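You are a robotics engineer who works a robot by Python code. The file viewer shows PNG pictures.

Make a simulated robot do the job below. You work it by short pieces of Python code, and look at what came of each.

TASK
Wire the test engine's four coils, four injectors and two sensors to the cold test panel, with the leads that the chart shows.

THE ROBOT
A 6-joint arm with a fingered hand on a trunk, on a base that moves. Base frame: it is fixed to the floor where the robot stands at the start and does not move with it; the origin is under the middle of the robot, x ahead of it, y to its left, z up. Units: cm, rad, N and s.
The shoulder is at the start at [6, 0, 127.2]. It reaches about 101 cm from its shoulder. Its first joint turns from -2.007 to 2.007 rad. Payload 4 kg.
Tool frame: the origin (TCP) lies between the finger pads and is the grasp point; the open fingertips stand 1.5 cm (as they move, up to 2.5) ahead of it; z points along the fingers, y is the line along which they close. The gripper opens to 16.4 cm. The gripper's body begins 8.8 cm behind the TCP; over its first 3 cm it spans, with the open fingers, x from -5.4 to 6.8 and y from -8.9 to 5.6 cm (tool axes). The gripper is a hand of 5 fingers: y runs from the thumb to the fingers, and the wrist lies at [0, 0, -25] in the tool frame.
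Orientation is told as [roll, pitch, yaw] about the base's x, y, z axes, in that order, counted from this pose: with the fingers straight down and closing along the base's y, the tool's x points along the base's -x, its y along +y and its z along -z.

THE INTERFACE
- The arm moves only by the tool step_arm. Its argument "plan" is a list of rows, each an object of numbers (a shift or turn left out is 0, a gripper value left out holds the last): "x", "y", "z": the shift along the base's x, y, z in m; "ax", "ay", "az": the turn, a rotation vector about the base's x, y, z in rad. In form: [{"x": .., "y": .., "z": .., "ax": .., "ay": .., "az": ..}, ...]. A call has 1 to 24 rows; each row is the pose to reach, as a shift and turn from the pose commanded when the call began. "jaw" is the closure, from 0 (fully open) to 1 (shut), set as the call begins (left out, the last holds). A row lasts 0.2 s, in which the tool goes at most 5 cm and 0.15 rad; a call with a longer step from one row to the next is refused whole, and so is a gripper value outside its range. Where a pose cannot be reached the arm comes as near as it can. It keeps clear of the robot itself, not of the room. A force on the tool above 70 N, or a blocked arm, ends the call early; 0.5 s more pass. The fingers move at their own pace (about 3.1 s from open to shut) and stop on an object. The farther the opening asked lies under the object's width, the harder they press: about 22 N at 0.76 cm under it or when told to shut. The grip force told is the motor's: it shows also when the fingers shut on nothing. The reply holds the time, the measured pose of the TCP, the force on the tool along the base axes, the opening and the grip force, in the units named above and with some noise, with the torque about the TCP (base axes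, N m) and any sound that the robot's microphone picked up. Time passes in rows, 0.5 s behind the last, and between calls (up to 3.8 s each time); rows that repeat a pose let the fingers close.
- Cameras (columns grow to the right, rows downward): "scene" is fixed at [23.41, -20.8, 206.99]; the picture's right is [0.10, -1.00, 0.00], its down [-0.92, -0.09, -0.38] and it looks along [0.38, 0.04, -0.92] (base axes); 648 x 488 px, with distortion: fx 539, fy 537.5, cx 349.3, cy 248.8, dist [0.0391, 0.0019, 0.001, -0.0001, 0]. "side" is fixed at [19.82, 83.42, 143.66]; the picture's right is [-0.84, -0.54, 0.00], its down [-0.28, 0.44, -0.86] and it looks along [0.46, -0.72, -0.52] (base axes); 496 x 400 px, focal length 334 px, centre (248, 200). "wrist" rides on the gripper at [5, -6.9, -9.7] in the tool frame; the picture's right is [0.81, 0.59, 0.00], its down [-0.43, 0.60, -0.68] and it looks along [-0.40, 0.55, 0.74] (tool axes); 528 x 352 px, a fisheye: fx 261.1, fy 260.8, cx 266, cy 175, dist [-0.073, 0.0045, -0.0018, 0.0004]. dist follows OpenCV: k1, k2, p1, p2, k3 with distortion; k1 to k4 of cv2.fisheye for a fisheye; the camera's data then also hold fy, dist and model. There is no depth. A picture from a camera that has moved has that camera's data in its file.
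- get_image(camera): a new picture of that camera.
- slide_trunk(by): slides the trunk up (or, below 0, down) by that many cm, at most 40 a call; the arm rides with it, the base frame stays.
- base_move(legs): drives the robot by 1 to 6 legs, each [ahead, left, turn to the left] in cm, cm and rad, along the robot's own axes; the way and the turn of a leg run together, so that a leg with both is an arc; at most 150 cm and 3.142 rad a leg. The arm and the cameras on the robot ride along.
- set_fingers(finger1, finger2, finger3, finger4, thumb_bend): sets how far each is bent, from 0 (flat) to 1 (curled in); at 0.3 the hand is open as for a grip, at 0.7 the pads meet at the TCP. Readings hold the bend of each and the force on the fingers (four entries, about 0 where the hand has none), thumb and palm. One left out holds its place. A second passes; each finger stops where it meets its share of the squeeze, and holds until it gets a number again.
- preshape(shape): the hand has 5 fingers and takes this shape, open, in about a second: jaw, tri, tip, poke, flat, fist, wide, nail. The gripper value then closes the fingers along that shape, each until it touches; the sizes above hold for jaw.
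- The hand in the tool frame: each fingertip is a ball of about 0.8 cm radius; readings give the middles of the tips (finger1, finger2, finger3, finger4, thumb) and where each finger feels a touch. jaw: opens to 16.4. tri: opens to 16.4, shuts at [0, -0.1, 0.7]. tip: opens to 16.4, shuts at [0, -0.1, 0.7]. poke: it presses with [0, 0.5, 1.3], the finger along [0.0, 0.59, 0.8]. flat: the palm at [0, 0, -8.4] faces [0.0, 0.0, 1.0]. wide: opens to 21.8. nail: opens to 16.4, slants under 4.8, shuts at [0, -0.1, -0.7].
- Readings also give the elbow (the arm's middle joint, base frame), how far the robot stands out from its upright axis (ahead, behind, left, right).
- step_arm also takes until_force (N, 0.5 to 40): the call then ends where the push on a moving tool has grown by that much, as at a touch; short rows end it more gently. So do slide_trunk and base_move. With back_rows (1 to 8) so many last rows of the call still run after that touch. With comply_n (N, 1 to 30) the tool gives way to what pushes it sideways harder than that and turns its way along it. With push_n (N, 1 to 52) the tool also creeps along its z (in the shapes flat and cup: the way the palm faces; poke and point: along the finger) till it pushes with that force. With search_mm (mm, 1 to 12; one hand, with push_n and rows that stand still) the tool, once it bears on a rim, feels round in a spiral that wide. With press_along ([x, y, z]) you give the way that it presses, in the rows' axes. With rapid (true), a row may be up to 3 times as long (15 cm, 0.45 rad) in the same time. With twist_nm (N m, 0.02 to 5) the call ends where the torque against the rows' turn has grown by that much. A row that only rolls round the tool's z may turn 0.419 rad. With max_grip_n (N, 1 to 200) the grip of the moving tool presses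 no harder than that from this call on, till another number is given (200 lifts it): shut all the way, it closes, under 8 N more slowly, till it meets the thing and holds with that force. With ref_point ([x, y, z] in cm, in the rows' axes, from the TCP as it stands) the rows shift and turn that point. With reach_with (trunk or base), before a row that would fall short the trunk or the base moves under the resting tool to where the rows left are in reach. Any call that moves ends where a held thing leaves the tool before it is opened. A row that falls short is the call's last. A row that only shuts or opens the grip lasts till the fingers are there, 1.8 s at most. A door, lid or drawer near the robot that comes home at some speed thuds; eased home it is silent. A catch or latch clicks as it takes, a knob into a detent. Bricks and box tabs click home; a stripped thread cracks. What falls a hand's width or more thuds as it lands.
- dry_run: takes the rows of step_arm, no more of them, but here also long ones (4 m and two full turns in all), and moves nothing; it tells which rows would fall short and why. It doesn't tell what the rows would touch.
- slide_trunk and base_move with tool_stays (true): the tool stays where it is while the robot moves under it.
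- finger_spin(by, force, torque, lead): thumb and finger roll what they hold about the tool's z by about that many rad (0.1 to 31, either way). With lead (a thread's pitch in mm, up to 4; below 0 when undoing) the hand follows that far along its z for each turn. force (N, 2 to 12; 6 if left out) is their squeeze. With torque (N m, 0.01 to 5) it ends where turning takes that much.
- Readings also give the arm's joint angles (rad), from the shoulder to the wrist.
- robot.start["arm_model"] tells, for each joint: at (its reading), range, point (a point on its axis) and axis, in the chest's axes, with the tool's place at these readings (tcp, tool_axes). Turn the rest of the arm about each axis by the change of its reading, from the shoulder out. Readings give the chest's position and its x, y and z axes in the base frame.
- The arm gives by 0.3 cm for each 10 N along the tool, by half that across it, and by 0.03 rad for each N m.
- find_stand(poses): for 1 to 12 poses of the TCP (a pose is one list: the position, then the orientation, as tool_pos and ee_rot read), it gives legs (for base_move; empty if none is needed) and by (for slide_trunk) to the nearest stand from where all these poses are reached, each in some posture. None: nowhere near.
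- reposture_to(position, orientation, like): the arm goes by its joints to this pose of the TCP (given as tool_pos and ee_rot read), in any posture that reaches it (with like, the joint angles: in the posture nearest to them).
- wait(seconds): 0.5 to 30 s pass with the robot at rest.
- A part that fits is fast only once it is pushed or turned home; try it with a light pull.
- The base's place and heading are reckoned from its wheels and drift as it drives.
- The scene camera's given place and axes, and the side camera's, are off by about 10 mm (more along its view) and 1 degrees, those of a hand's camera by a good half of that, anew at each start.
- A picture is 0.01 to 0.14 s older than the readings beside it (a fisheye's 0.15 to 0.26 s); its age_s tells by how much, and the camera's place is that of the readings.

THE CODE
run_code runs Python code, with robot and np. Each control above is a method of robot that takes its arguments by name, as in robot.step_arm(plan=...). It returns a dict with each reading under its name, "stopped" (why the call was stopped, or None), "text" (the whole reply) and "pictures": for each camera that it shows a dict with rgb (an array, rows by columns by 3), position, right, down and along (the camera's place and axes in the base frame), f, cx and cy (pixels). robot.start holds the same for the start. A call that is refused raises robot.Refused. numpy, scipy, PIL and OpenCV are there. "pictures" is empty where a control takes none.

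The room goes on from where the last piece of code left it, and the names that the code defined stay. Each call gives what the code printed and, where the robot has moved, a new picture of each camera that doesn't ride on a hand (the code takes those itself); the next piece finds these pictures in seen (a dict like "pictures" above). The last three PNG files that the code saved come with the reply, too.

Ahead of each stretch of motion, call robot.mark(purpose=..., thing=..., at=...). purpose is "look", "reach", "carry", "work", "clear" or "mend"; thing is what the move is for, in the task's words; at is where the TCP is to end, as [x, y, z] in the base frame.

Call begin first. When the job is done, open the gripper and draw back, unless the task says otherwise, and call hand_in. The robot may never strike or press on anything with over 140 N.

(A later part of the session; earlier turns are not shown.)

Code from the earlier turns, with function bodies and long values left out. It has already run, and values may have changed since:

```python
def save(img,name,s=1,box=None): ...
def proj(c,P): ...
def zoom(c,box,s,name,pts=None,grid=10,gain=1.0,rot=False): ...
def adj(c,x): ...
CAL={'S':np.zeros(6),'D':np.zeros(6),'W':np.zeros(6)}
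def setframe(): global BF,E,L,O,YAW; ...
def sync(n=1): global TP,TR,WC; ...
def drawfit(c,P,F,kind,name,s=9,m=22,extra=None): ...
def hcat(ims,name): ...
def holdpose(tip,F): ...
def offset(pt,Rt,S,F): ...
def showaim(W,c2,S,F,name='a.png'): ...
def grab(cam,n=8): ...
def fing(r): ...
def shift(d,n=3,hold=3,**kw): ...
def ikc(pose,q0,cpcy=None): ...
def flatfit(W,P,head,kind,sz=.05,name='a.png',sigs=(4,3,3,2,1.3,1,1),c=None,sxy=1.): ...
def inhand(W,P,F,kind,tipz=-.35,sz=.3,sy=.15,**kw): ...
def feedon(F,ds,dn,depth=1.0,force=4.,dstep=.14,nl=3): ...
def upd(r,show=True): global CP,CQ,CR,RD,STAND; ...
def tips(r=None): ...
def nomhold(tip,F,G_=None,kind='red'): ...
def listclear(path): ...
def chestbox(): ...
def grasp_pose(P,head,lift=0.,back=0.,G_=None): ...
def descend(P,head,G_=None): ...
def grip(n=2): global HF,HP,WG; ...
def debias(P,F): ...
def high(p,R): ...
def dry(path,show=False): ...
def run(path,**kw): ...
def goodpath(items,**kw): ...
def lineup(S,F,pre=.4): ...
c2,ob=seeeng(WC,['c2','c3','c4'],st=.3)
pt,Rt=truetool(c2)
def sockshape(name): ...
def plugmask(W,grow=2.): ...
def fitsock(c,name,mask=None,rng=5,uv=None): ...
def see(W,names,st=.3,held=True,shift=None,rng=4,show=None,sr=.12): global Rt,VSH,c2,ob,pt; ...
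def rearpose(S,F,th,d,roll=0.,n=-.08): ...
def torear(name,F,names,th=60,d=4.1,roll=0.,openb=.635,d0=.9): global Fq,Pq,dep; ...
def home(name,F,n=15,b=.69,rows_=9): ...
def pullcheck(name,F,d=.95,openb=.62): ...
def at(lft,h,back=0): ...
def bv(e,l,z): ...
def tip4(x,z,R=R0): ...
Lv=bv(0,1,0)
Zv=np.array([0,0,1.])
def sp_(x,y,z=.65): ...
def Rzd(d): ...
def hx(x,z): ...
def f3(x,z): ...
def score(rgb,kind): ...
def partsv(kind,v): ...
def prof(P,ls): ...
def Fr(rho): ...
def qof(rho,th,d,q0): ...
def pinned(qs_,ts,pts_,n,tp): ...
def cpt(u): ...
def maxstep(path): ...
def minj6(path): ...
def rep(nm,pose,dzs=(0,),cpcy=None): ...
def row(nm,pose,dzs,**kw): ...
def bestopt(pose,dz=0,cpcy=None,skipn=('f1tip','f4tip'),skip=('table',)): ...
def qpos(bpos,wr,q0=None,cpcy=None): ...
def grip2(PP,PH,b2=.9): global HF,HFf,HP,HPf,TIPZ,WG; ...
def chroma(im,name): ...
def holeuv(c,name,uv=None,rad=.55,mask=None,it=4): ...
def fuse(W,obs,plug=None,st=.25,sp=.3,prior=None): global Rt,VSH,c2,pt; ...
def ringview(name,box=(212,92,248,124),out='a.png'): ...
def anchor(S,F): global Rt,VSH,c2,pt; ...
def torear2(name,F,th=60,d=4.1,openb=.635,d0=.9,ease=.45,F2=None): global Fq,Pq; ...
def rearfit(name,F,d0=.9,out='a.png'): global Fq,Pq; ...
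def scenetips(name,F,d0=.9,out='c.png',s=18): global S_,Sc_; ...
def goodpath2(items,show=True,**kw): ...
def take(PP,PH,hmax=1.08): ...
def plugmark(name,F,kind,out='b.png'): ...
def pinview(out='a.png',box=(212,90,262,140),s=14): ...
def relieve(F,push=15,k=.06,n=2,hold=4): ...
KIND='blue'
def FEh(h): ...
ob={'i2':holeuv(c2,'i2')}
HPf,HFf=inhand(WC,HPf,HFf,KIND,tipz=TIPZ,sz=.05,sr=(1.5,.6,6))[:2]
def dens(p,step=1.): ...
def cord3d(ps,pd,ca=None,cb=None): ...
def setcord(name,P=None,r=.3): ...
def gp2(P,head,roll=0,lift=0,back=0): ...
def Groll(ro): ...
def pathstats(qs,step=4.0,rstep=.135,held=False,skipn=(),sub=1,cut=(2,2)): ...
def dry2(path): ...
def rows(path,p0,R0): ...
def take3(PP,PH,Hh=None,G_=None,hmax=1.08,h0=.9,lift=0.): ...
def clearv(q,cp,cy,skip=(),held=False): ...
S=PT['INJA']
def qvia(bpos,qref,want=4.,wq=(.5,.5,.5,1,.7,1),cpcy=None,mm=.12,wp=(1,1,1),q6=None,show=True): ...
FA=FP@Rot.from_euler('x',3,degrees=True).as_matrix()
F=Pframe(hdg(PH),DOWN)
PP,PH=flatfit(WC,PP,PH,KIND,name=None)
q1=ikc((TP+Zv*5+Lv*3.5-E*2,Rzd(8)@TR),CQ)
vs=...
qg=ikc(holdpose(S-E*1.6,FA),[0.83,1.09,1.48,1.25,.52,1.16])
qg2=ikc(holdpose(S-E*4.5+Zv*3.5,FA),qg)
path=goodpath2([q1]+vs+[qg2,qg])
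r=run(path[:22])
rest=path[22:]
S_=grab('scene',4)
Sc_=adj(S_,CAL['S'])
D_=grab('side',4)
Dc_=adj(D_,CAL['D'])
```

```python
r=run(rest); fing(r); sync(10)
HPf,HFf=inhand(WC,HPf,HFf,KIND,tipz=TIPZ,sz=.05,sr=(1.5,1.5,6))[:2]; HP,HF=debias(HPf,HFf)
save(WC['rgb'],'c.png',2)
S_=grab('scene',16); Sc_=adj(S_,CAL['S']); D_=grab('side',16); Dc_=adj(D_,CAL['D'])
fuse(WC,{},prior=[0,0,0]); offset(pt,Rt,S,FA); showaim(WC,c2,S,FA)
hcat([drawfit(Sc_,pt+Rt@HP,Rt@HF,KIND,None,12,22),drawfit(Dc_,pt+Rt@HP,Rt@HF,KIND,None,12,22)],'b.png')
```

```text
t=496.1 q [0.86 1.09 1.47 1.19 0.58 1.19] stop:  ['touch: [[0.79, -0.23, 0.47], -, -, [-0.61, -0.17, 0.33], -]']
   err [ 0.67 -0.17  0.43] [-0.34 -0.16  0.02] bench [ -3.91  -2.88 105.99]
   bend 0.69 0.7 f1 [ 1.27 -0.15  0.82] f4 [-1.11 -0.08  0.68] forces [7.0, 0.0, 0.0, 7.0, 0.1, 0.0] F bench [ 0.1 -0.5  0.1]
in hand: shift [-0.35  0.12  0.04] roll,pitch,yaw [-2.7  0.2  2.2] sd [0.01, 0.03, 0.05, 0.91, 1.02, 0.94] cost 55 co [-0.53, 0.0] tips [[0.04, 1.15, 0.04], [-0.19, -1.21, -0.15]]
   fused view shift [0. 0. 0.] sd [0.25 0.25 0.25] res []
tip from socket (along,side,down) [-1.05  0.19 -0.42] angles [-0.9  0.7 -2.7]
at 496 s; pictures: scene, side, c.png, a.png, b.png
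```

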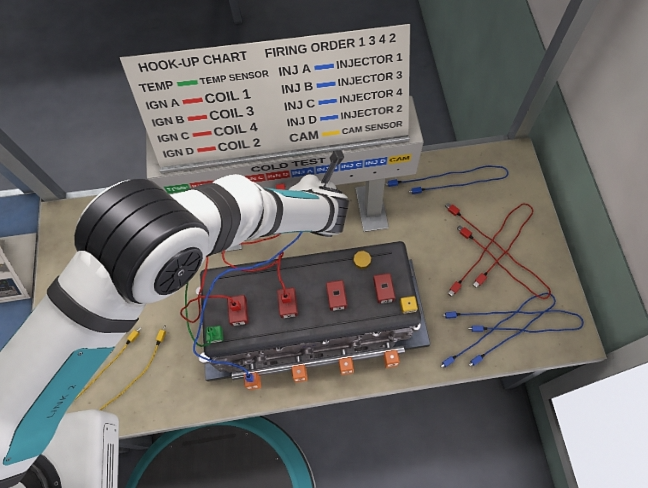

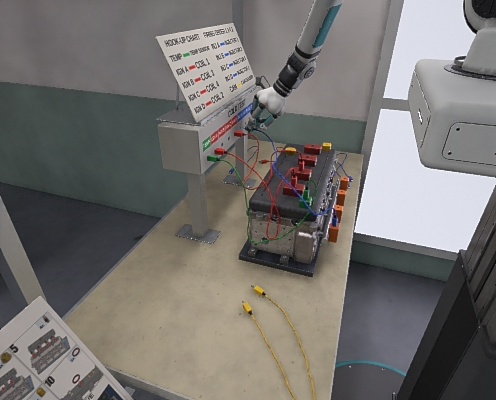

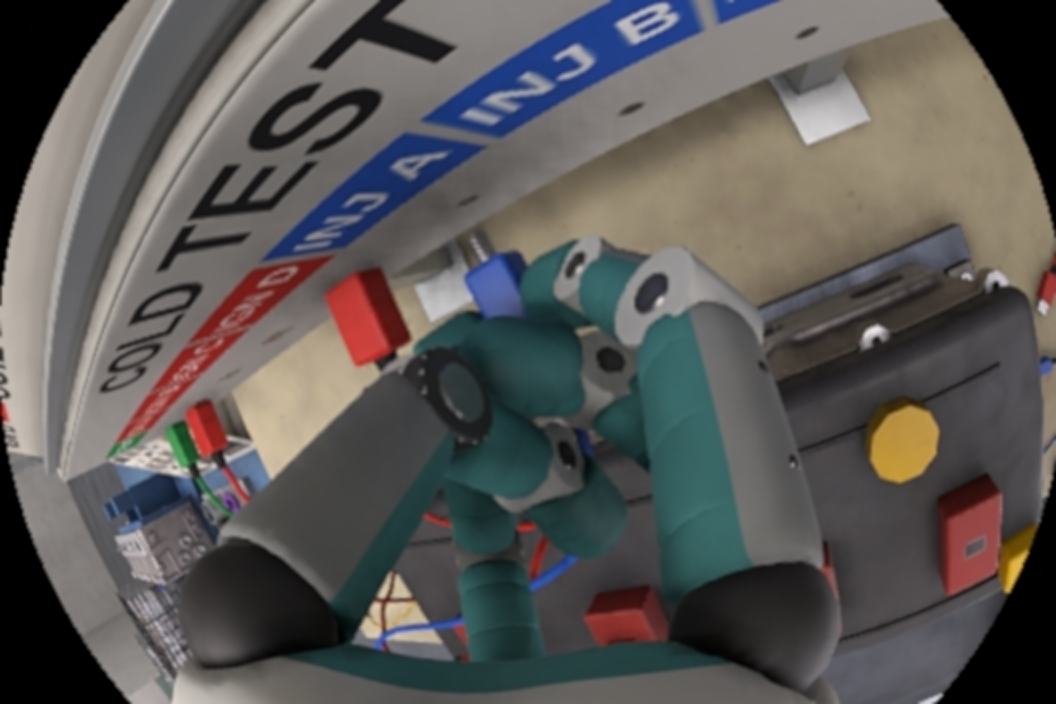

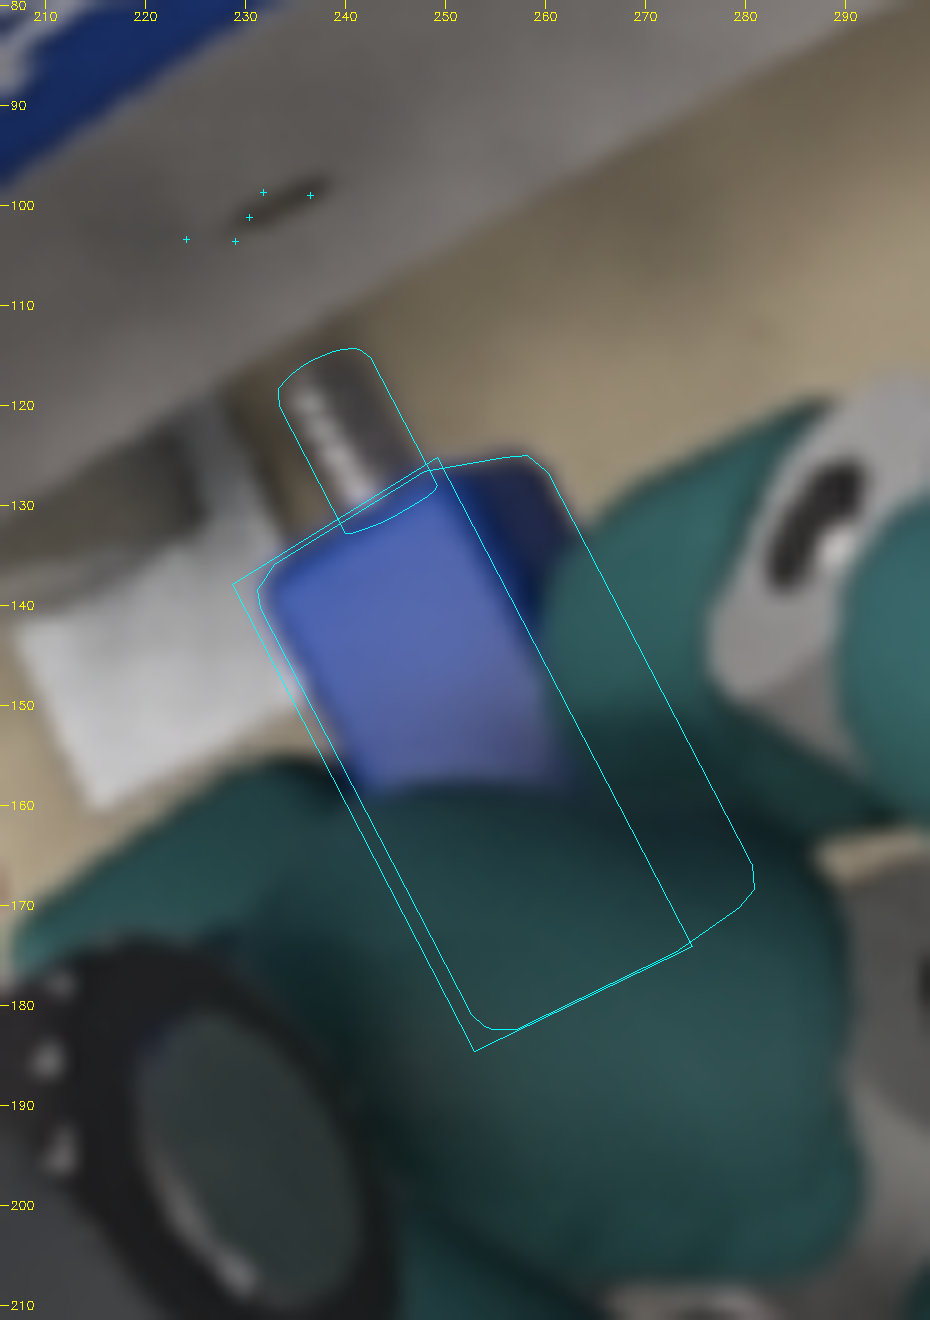

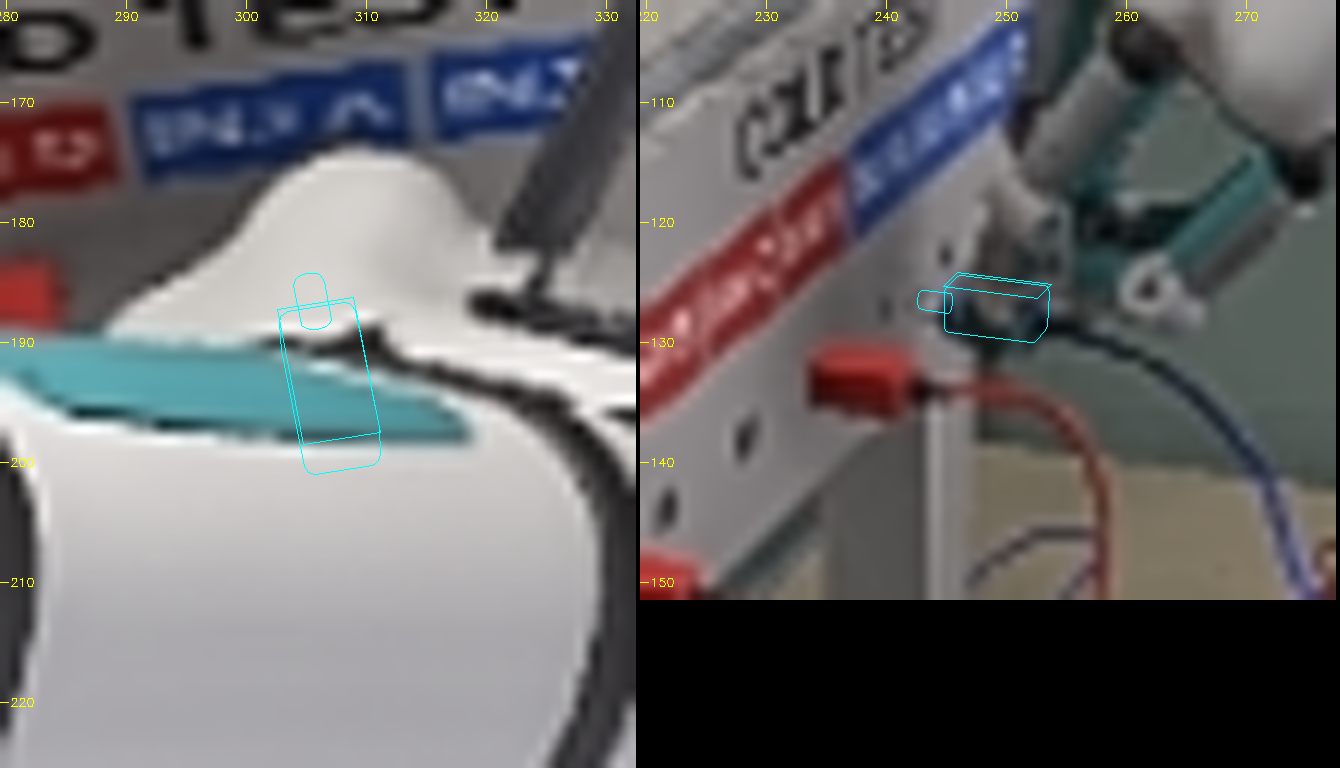

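```python
see(WC,['INJA','INJB','INJC','IGNC'],st=.4,shift=[0,0,0],rng=6,show='b.png'); print(ob); offset(pt,Rt,S,FA); showaim(WC,c2,S,FA)
zoom(Dc_,(220,100,360,250),6,'c.png')
```

```text
view shift (bench) [ 0.09  0.29 -0.16] rot [-0.01 -0.09  0.05] sd [0.03 0.03 0.03] res {'INJA': [-0.2, 0.2], 'INJB': [0.0, -0.1], 'INJC': [0.0, -0.1], 'IGNC': [0.4, -0.0]}
   total view shift [ 0.09  0.29 -0.16]
{'INJA': array([233.45,  99.99]), 'INJB': array([315.32,  53.96]), 'INJC': array([403.16,  15.93]), 'IGNC': array([137.39, 167.81])}
tip from socket (along,side,down) [-0.97 -0.07 -0.24] angles [-1.   0.7 -2.8]
at 496 s; pictures: b.png, a.png, c.png
```

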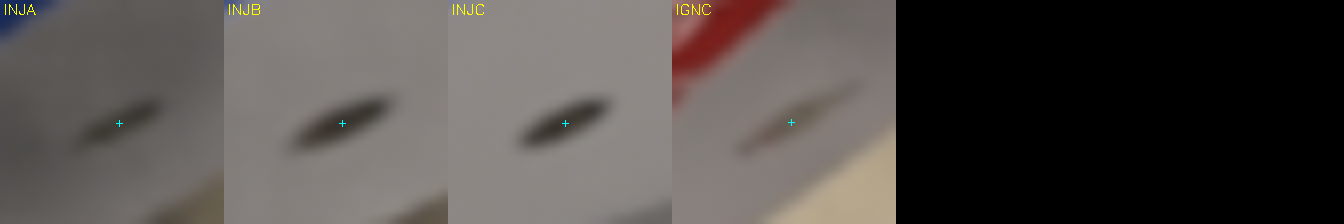

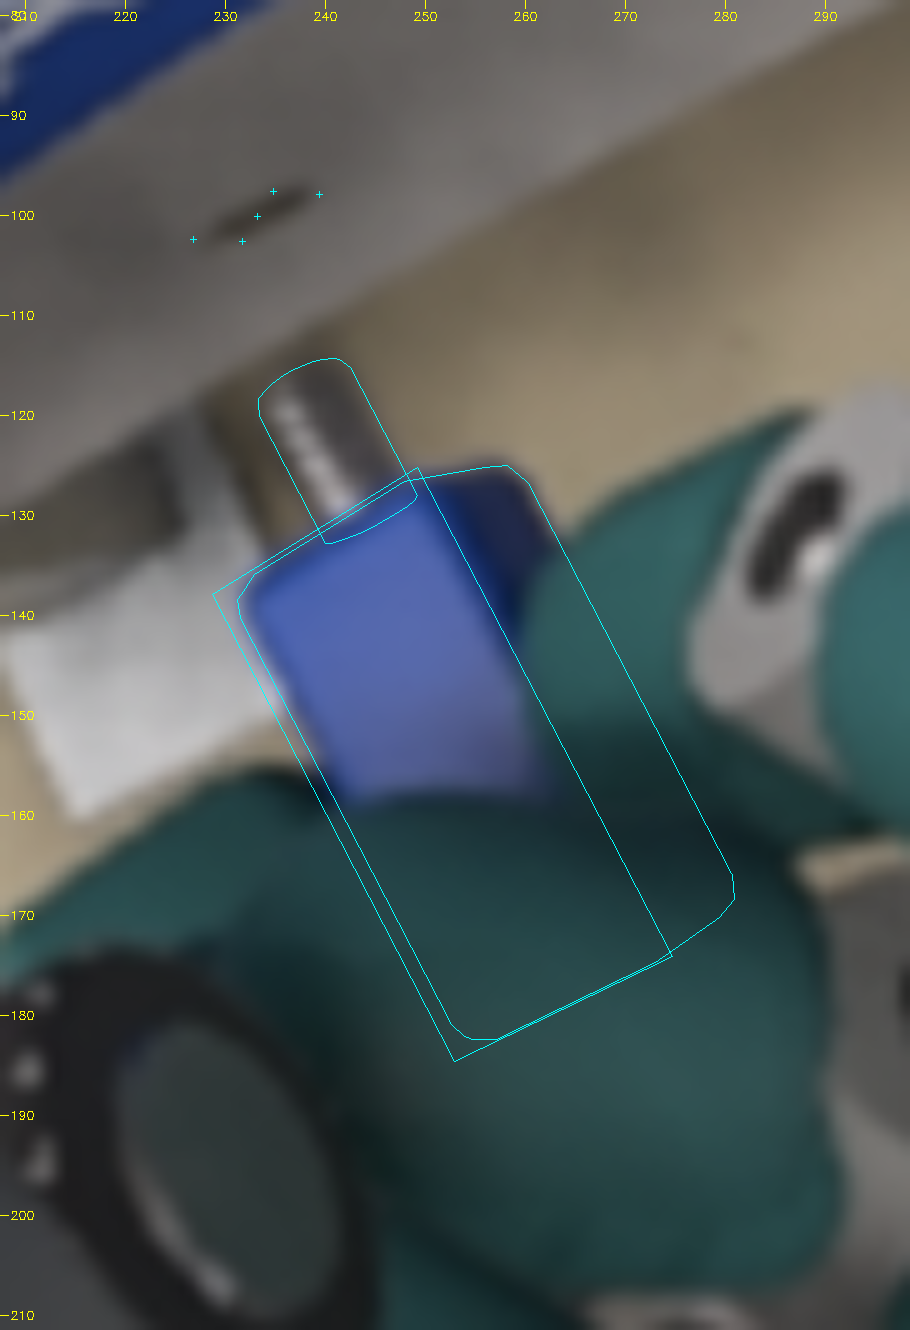

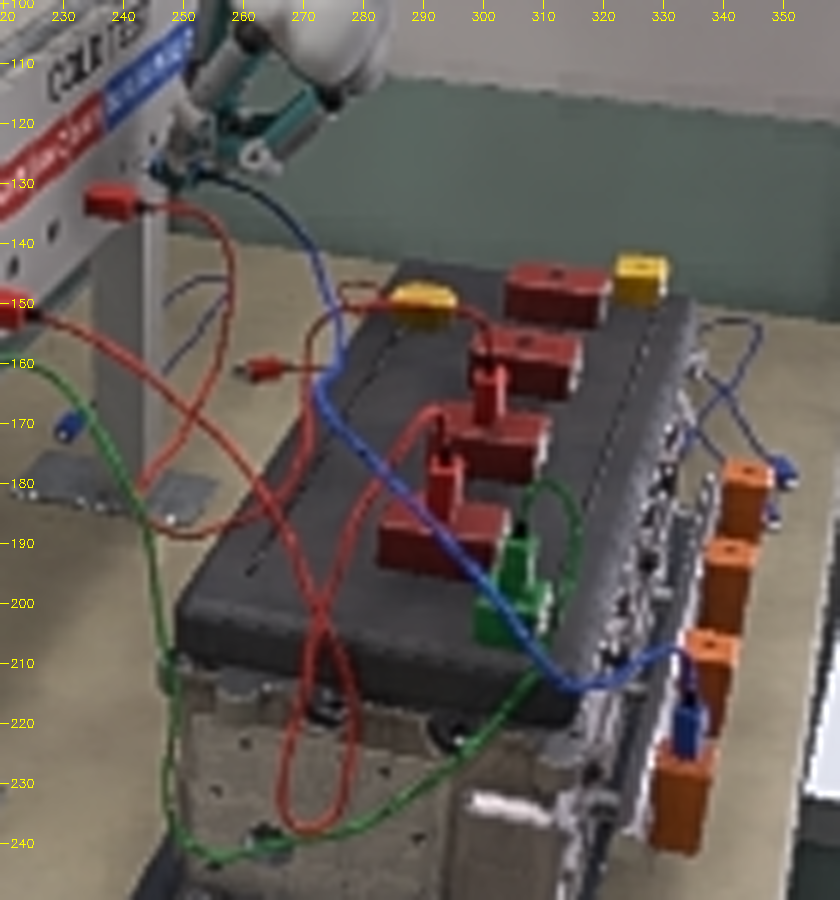

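```python
def remeasure(S,F,names,st=.15,**kw):
    global HPf,HFf,HP,HF
    sync(10); HPf,HFf=inhand(WC,HPf,HFf,KIND,tipz=TIPZ,sz=.05,sr=(1.5,.8,6))[:2]; HP,HF=debias(HPf,HFf)
    see(WC,names,st=st,**kw); o,a=offset(pt,Rt,S,F); showaim(WC,c2,S,F); return o
r=lineup(S,FA,.45); o=remeasure(S,FA,['INJA','INJB','INJC','IGNC'])
D_=grab('side',24); Dc_=adj(D_,CAL['D']); drawfit(Dc_,pt+Rt@HP,Rt@HF,KIND,'b.png',24,10);
```

```text
t=497.0 q [0.85 1.09 1.46 1.18 0.57 1.27] stop:  ['touch: [[0.69, -0.23, 0.43], -, -, [-0.59, -0.03, 0.47], -]']
   err [-0.13 -0.12 -0.02] [0.28 0.12 0.12] bench [ -3.54  -2.9  105.76]
   bend 0.69 0.7 f1 [ 1.27 -0.15  0.82] f4 [-1.11 -0.08  0.68] forces [6.9, 0.0, 0.0, 7.0, 0.1, 0.1] F bench [ 0.5  0.3 -0.4]
in hand: shift [-0.35  0.13  0.05] roll,pitch,yaw [-2.9  0.2  1.5] sd [0.01, 0.03, 0.05, 0.89, 0.7, 0.87] cost 65 co [-0.52, 0.0] tips [[0.03, 1.14, 0.03], [-0.17, -1.23, -0.16]]
view shift (bench) [0.01 0.07 0.08] rot [0.02 0.   0.03] sd [0.03 0.03 0.03] res {'INJA': [0.1, 0.0], 'INJB': [-0.1, -0.0], 'INJC': [0.0, -0.0], 'IGNC': [-0.0, 0.0]}
   total view shift [ 0.11  0.36 -0.08]
tip from socket (along,side,down) [-0.59 -0.03 -0.06] angles [ 0.2  0.  -0.8]
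at 497 s; pictures: scene, side, a.png, b.png
```

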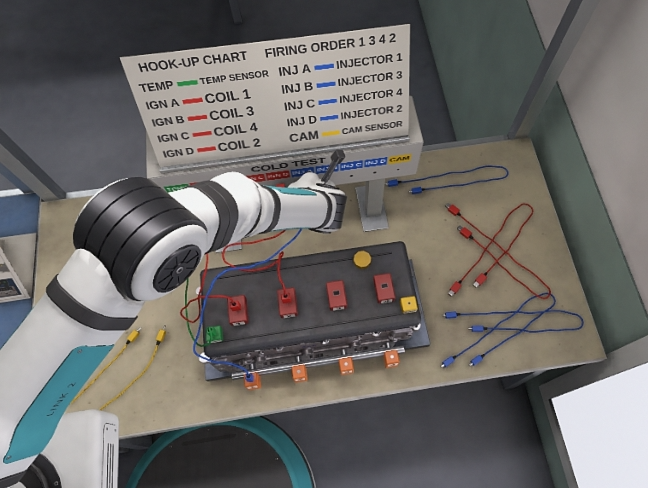

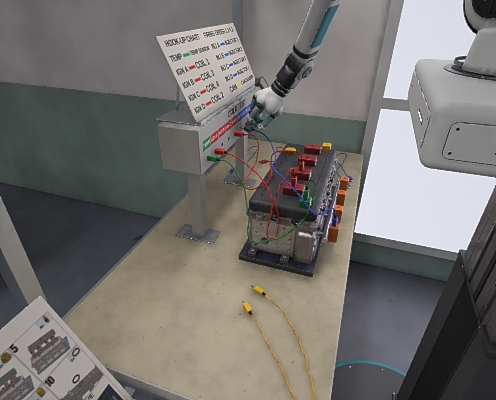

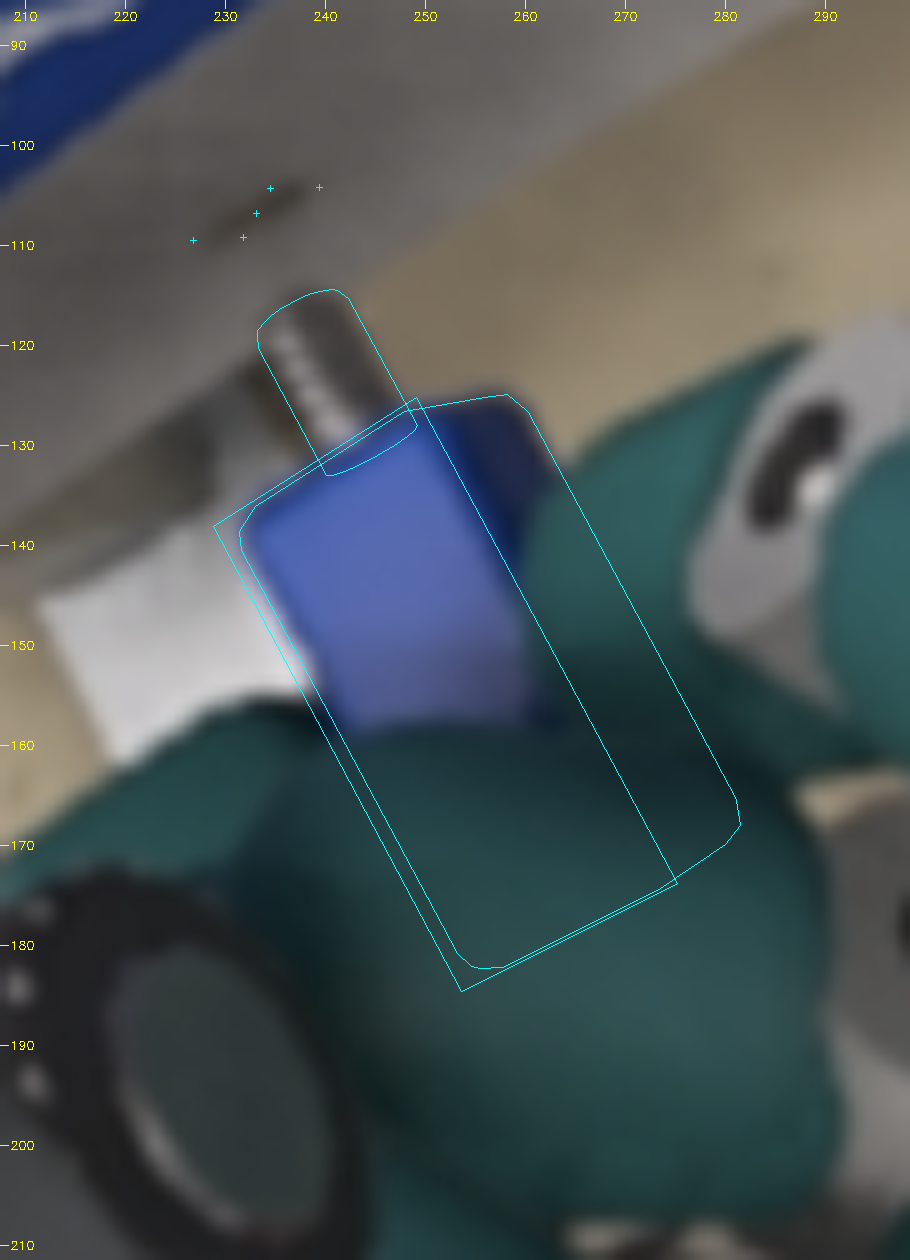

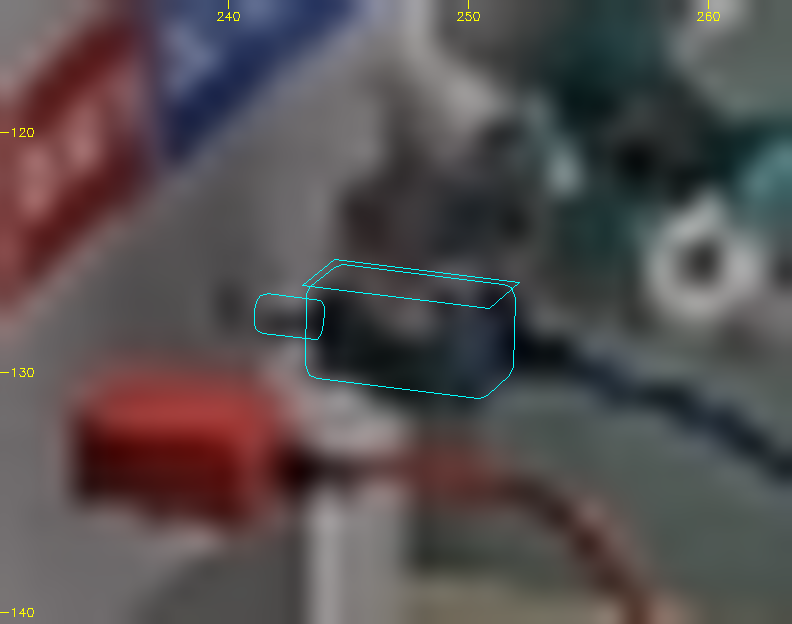

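```python
robot.mark(purpose='work',thing='blue plug into INJ A',at=(TP+E*1.2).round(1).tolist())
r=feedon(FA,.03,.05,1.5,4.0); sync(8); pinview(box=(215,100,265,150))
```

```text
t=499.8 q [0.83 1.1  1.43 1.16 0.57 1.3 ] stop: stopped in row 11: the force on the tool changed by as much as was asked; t ['touch: [[0.8, -0.01, 0.38], -, -, [-0.59, 0.12, 0.32], -]']
   bend 0.69 0.7 f1 [ 1.31 -0.01  0.65] f4 [-1.11  0.1   0.58] forces [7.8, 0.0, 0.1, 8.0, 0.0, 0.0] F bench [-1.8  0.1  0.2]
   moved [ 1.1  -0.01  0.14]
at 500 s; pictures: scene, side, a.png
```

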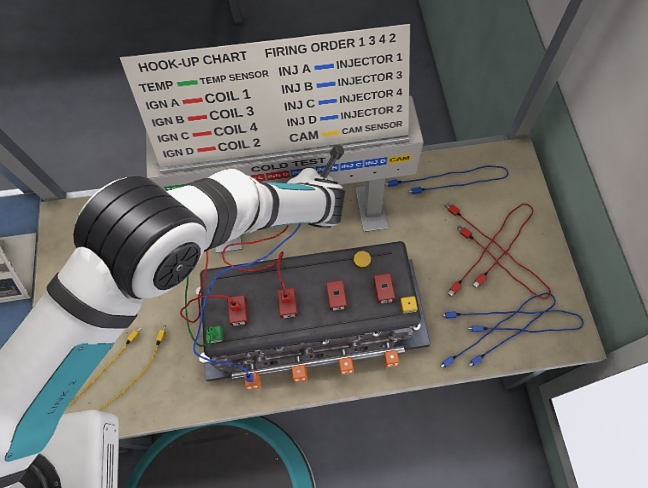

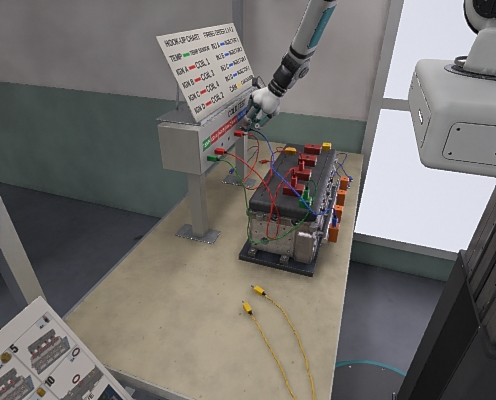

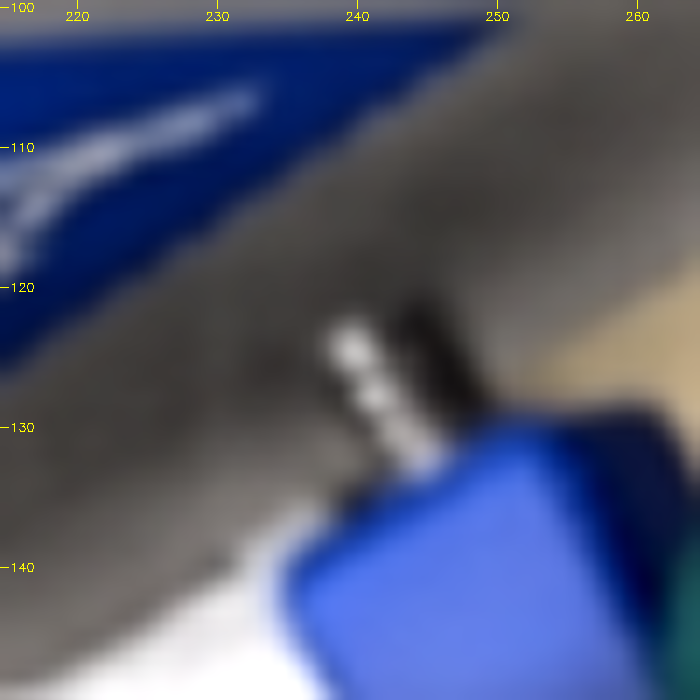

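```python
r=shift(E*.8,n=5,hold=2); sync(10); pinview(box=(215,105,265,155)); see(WC,['INJB','INJC'],st=.1,rng=3); print(proj(c2,S))
```

```text
t=501.3 q [0.83 1.11 1.41 1.15 0.57 1.32] stop:  ['touch: [[0.82, 0.18, 0.32], -, -, [-0.61, 0.19, 0.26], -]']
   bend 0.7 0.71 f1 [1.3  0.23 0.67] f4 [-1.08  0.21  0.61] forces [8.3, 0.0, 0.0, 8.5, 0.0, 0.1] F bench [-6.7 -0.2  1. ]
   bench [ -1.97  -2.96 105.66]
view shift (bench) [-0.08  0.02  0.08] rot [ 0.02 -0.   -0.01] sd [0.03 0.03 0.05] res {'INJB': [-0.1, 0.1], 'INJC': [0.1, -0.1]}
   total view shift [0.03 0.38 0.  ]
[[244.75 131.02]]
at 501 s; pictures: scene, side, a.png
```

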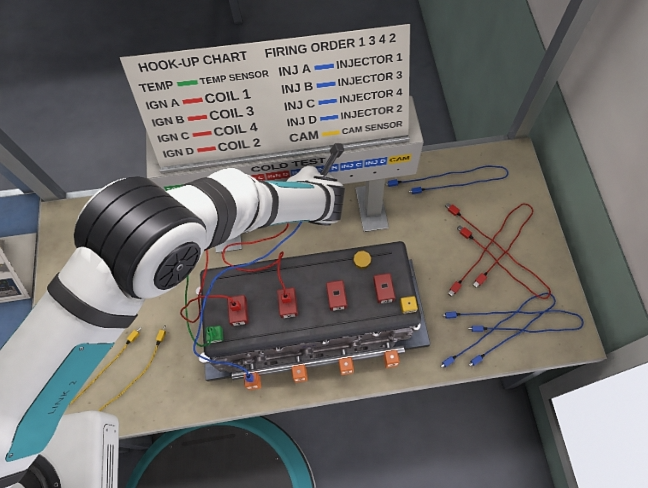

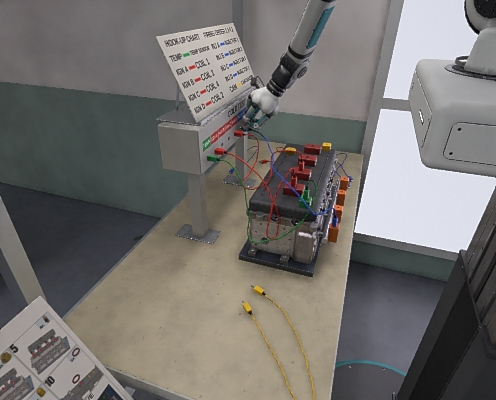

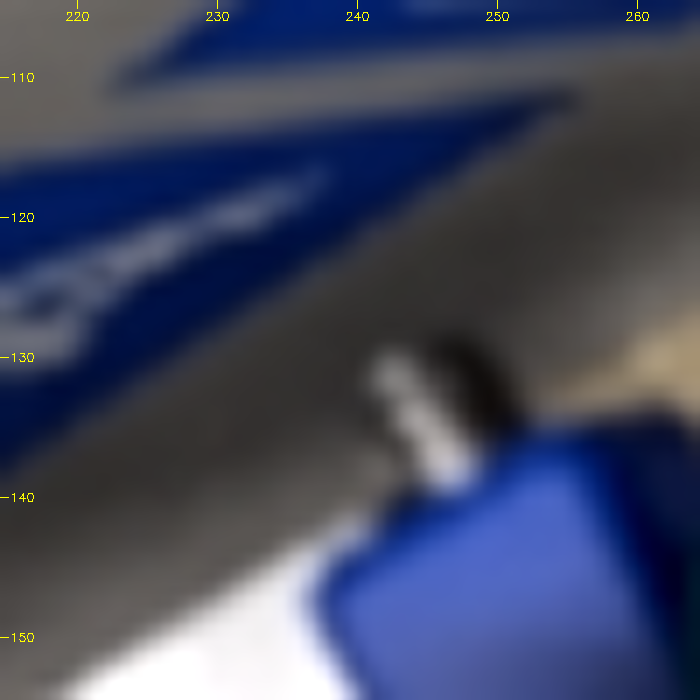

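```python
r=shift(E*.5,n=3,hold=2); sync(10); pinview(box=(215,110,265,160)); see(WC,['INJB','INJC'],st=.1,rng=3); print(proj(c2,S))
```

```text
t=502.4 q [0.82 1.12 1.4  1.14 0.57 1.34] stop:  ['touch: [[0.83, 0.16, 0.36], -, -, [-0.61, 0.08, 0.26], -]']
   bend 0.7 0.71 f1 [1.12 0.18 0.56] f4 [-1.15  0.07  0.57] forces [8.1, 0.0, 0.1, 7.5, 0.1, 0.0] F bench [-5.   0.5  0.8]
   bench [ -1.25  -2.72 105.55]
view shift (bench) [-0.08 -0.17  0.02] rot [ 0.01 -0.07  0.03] sd [0.03 0.03 0.05] res {'INJB': [0.1, 0.2], 'INJC': [-0.0, -0.2]}
   total view shift [-0.05  0.21  0.03]
[[250.18 141.2 ]]
at 502 s; pictures: scene, side, a.png
```

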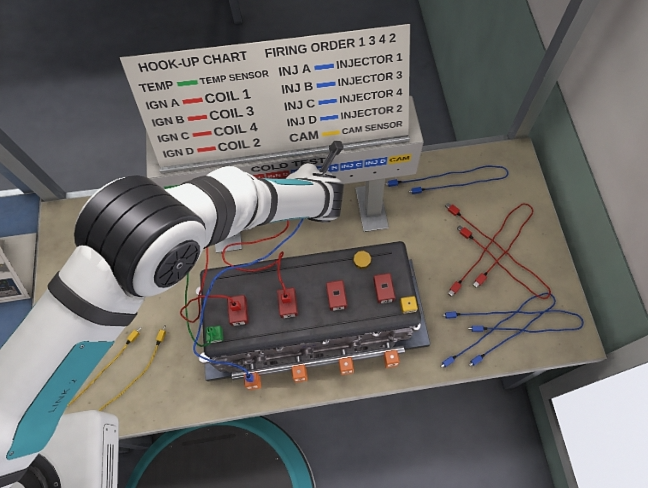

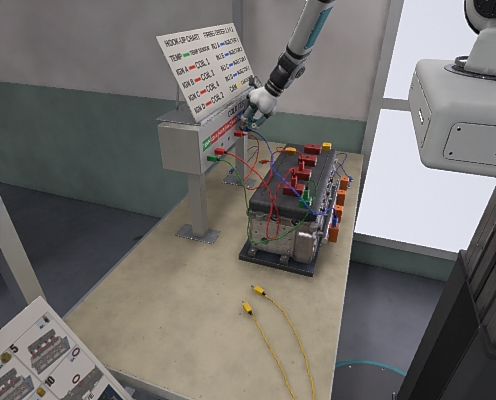

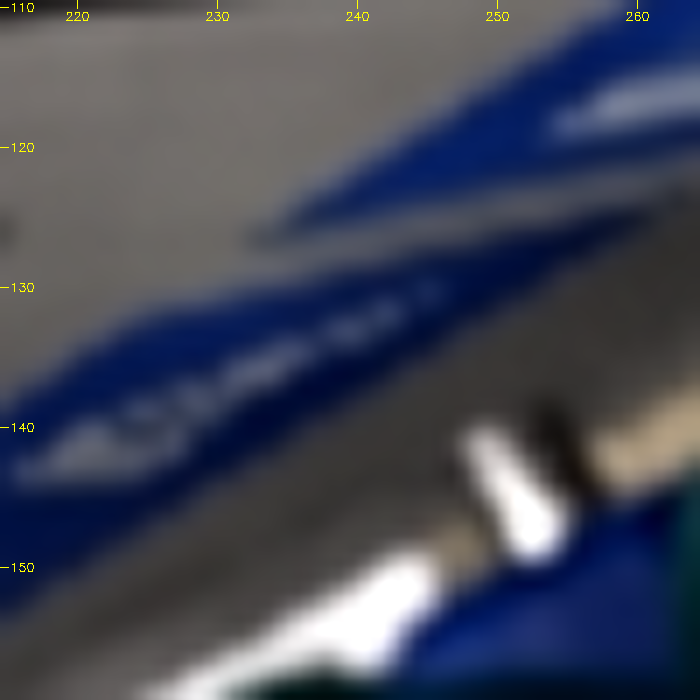

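```python
r=shift(-E*.8,n=3,hold=4); sync(10); pinview(box=(215,105,265,155)); see(WC,['INJB','INJC'],st=.1,rng=3); print(proj(c2,S), r['mean force'])
```

```text
t=504.0 q [0.83 1.11 1.42 1.16 0.57 1.31] stop:  ['touch: [[0.75, -0.25, 0.51], -, -, [-0.6, -0.34, 0.36], -]']
   bend 0.69 0.7 f1 [ 1.31 -0.25  0.75] f4 [-1.07 -0.31  0.7 ] forces [7.2, 0.0, 0.0, 6.7, 0.0, 0.0] F bench [ 3.  -0.4 -1. ]
   bench [ -1.81  -2.73 105.58]
view shift (bench) [ 0.07  0.04 -0.04] rot [0.   0.01 0.03] sd [0.03 0.03 0.05] res {'INJB': [0.1, 0.0], 'INJC': [-0.1, -0.1]}
   total view shift [ 0.02  0.26 -0.01]
[[246.73 132.91]] [2.95, 0.36, -1.03]
at 504 s; pictures: scene, side, a.png
```

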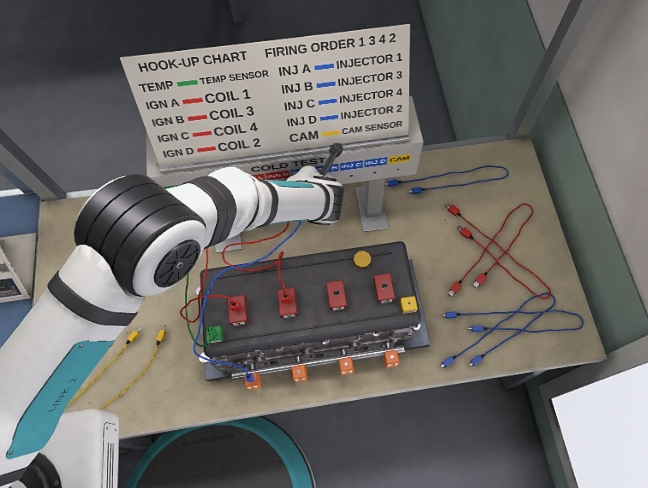

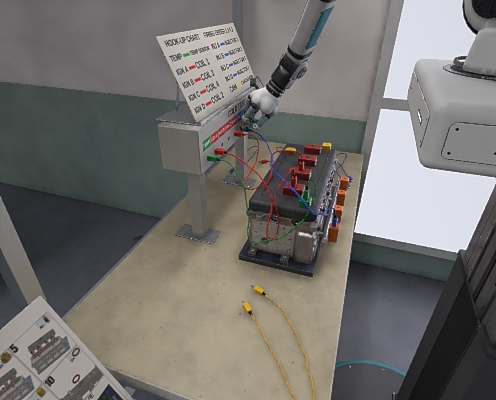

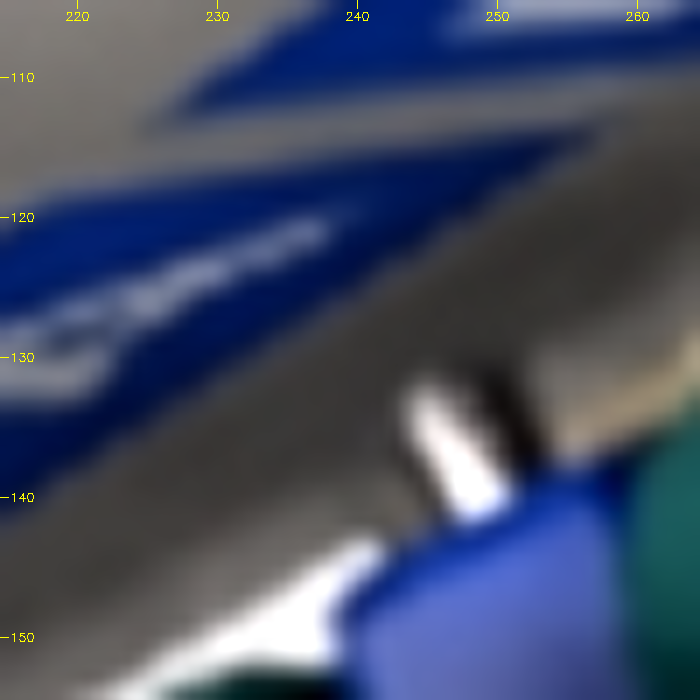

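```python
r=torear2('INJA',FA,openb=.65,d=4.1,d0=.3,ease=0)
see(WC,['INJB','INJC'],st=.15,rng=4,held=False)
v=rearfit('INJA',FA,d0=.3); save(WC['rgb'],'c.png',2)
```

```text
t=505.3 q [0.83 1.11 1.42 1.16 0.57 1.31] stop:  
   bend 0.65 0.65 f1 [ 1.81 -0.66  0.9 ] f4 [-1.85 -0.6   0.91] forces [0.0, 0.0, 0.0, 0.0, 0.1, 0.1] F bench [ 0.8  0.1 -0.4]
   fused view shift [ 0.02  0.26 -0.01] sd [0.1 0.1 0.1] res []
rows 4 margin 0.53 dq 0.31 q end [0.95 1.19 1.61 1.94 0.89 0.43] min clear [(0.9, 'PIGND', 'f4dip', 3), (1.0, 'PIGND', 'f4dip', 2)] end (0.9, 'PIGND', 'f4dip', 3)
t=506.7 q [0.95 1.18 1.61 1.95 0.89 0.43] stop:  
   err [-0.04 -0.09  0.11] [ 0.01 -0.08 -0.15] bench [ -5.24  -2.92 105.33]
   bend 0.65 0.65 f1 [ 1.66 -0.57  0.96] f4 [-1.85 -0.6   0.91] forces [0.1, 0.0, 0.0, 0.0, 0.1, 0.0] F bench [-0.4 -0.7 -0.5]
view shift (bench) [0.07 0.01 0.07] rot [-0.01  0.01  0.01] sd [0.04 0.08 0.13] res {'INJB': [-0.0, -0.0]}
   total view shift [0.09 0.27 0.06]
   fused view shift [0.09 0.27 0.06] sd [0.1 0.1 0.1] res []
   plug from nominal [ 0.06 -0.02  0.07] angles [2.93, 3.98, 0.9] cost 26 closed tips from the plug's back [-0.97  0.1  -0.32]
at 507 s; pictures: scene, side, a.png, c.png
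```

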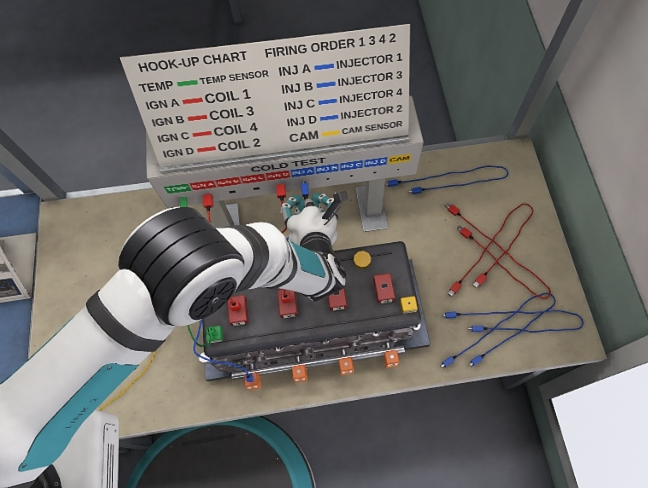

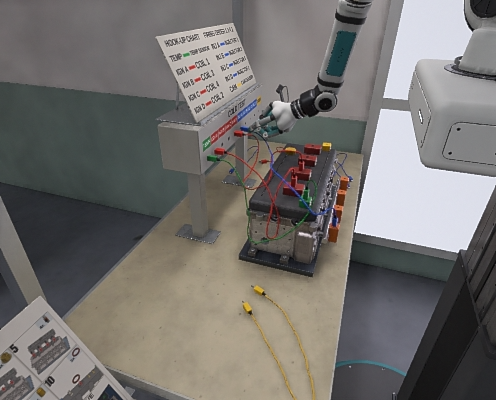

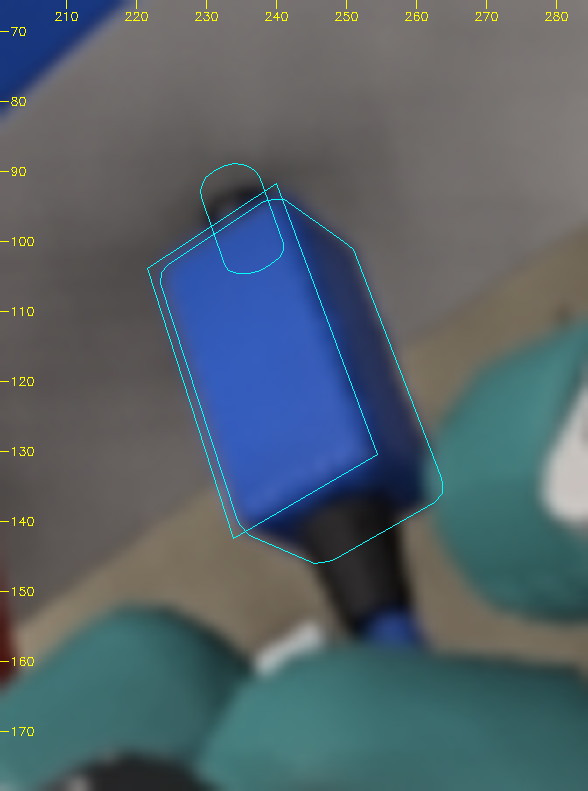

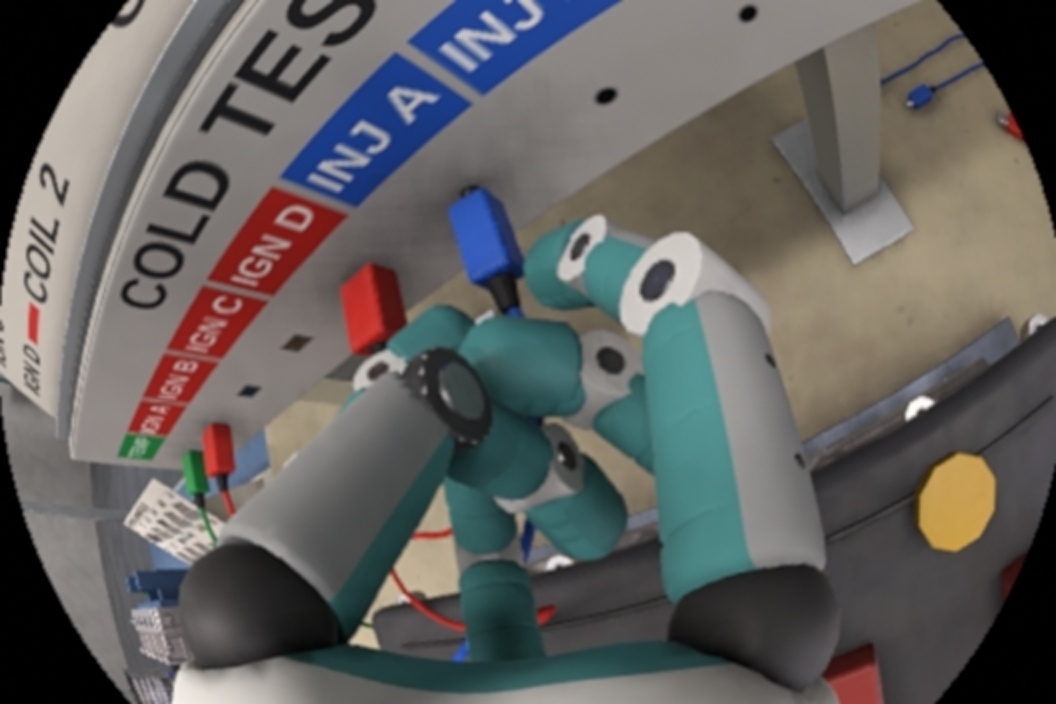

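```python
shift(FA@[.1,-.08,.17],n=1,hold=0)
ok=home('INJA',FA,n=18,b=.705); print(ok); save(WC['rgb'],'c.png',2); pinview(box=(205,75,275,145),s=10)
```

```text
t=507.2 q [0.95 1.19 1.61 1.95 0.89 0.43] stop:  
   bend 0.65 0.65 f1 [ 1.61 -0.55  0.96] f4 [-1.85 -0.6   0.91] forces [0.1, 0.1, 0.1, 0.0, 0.0, 0.0] F bench [0.3 0.4 0.2]
   bench [ -5.12  -2.84 105.14]
t=508.5 q [0.95 1.19 1.61 1.95 0.89 0.43] stop:  ['touch: [-, -, -, [-0.32, -0.23, 1.18], -]']
   bend 0.69 0.7 f1 [ 0.9  -0.36  0.98] f4 [-0.8  -0.16  1.02] forces [0.3, 0.0, 0.0, 1.1, 0.0, 0.1] F bench [-0.1  0.4  0.3]
t=510.8 q [0.94 1.19 1.59 1.96 0.87 0.45] stop:  ['touch: [[0.44, -0.47, 1.41], -, -, [-0.37, -0.44, 1.3], -]']
   bend 0.7 0.71 f1 [ 0.72 -0.08  0.83] f4 [-0.74 -0.22  0.91] forces [10.5, 0.0, 0.1, 11.6, 0.0, 0.1] F bench [-13.4  -0.3   0.8]
   end force [-18.9   0.5  -0.2]
False
at 511 s; pictures: scene, side, c.png, a.png
```

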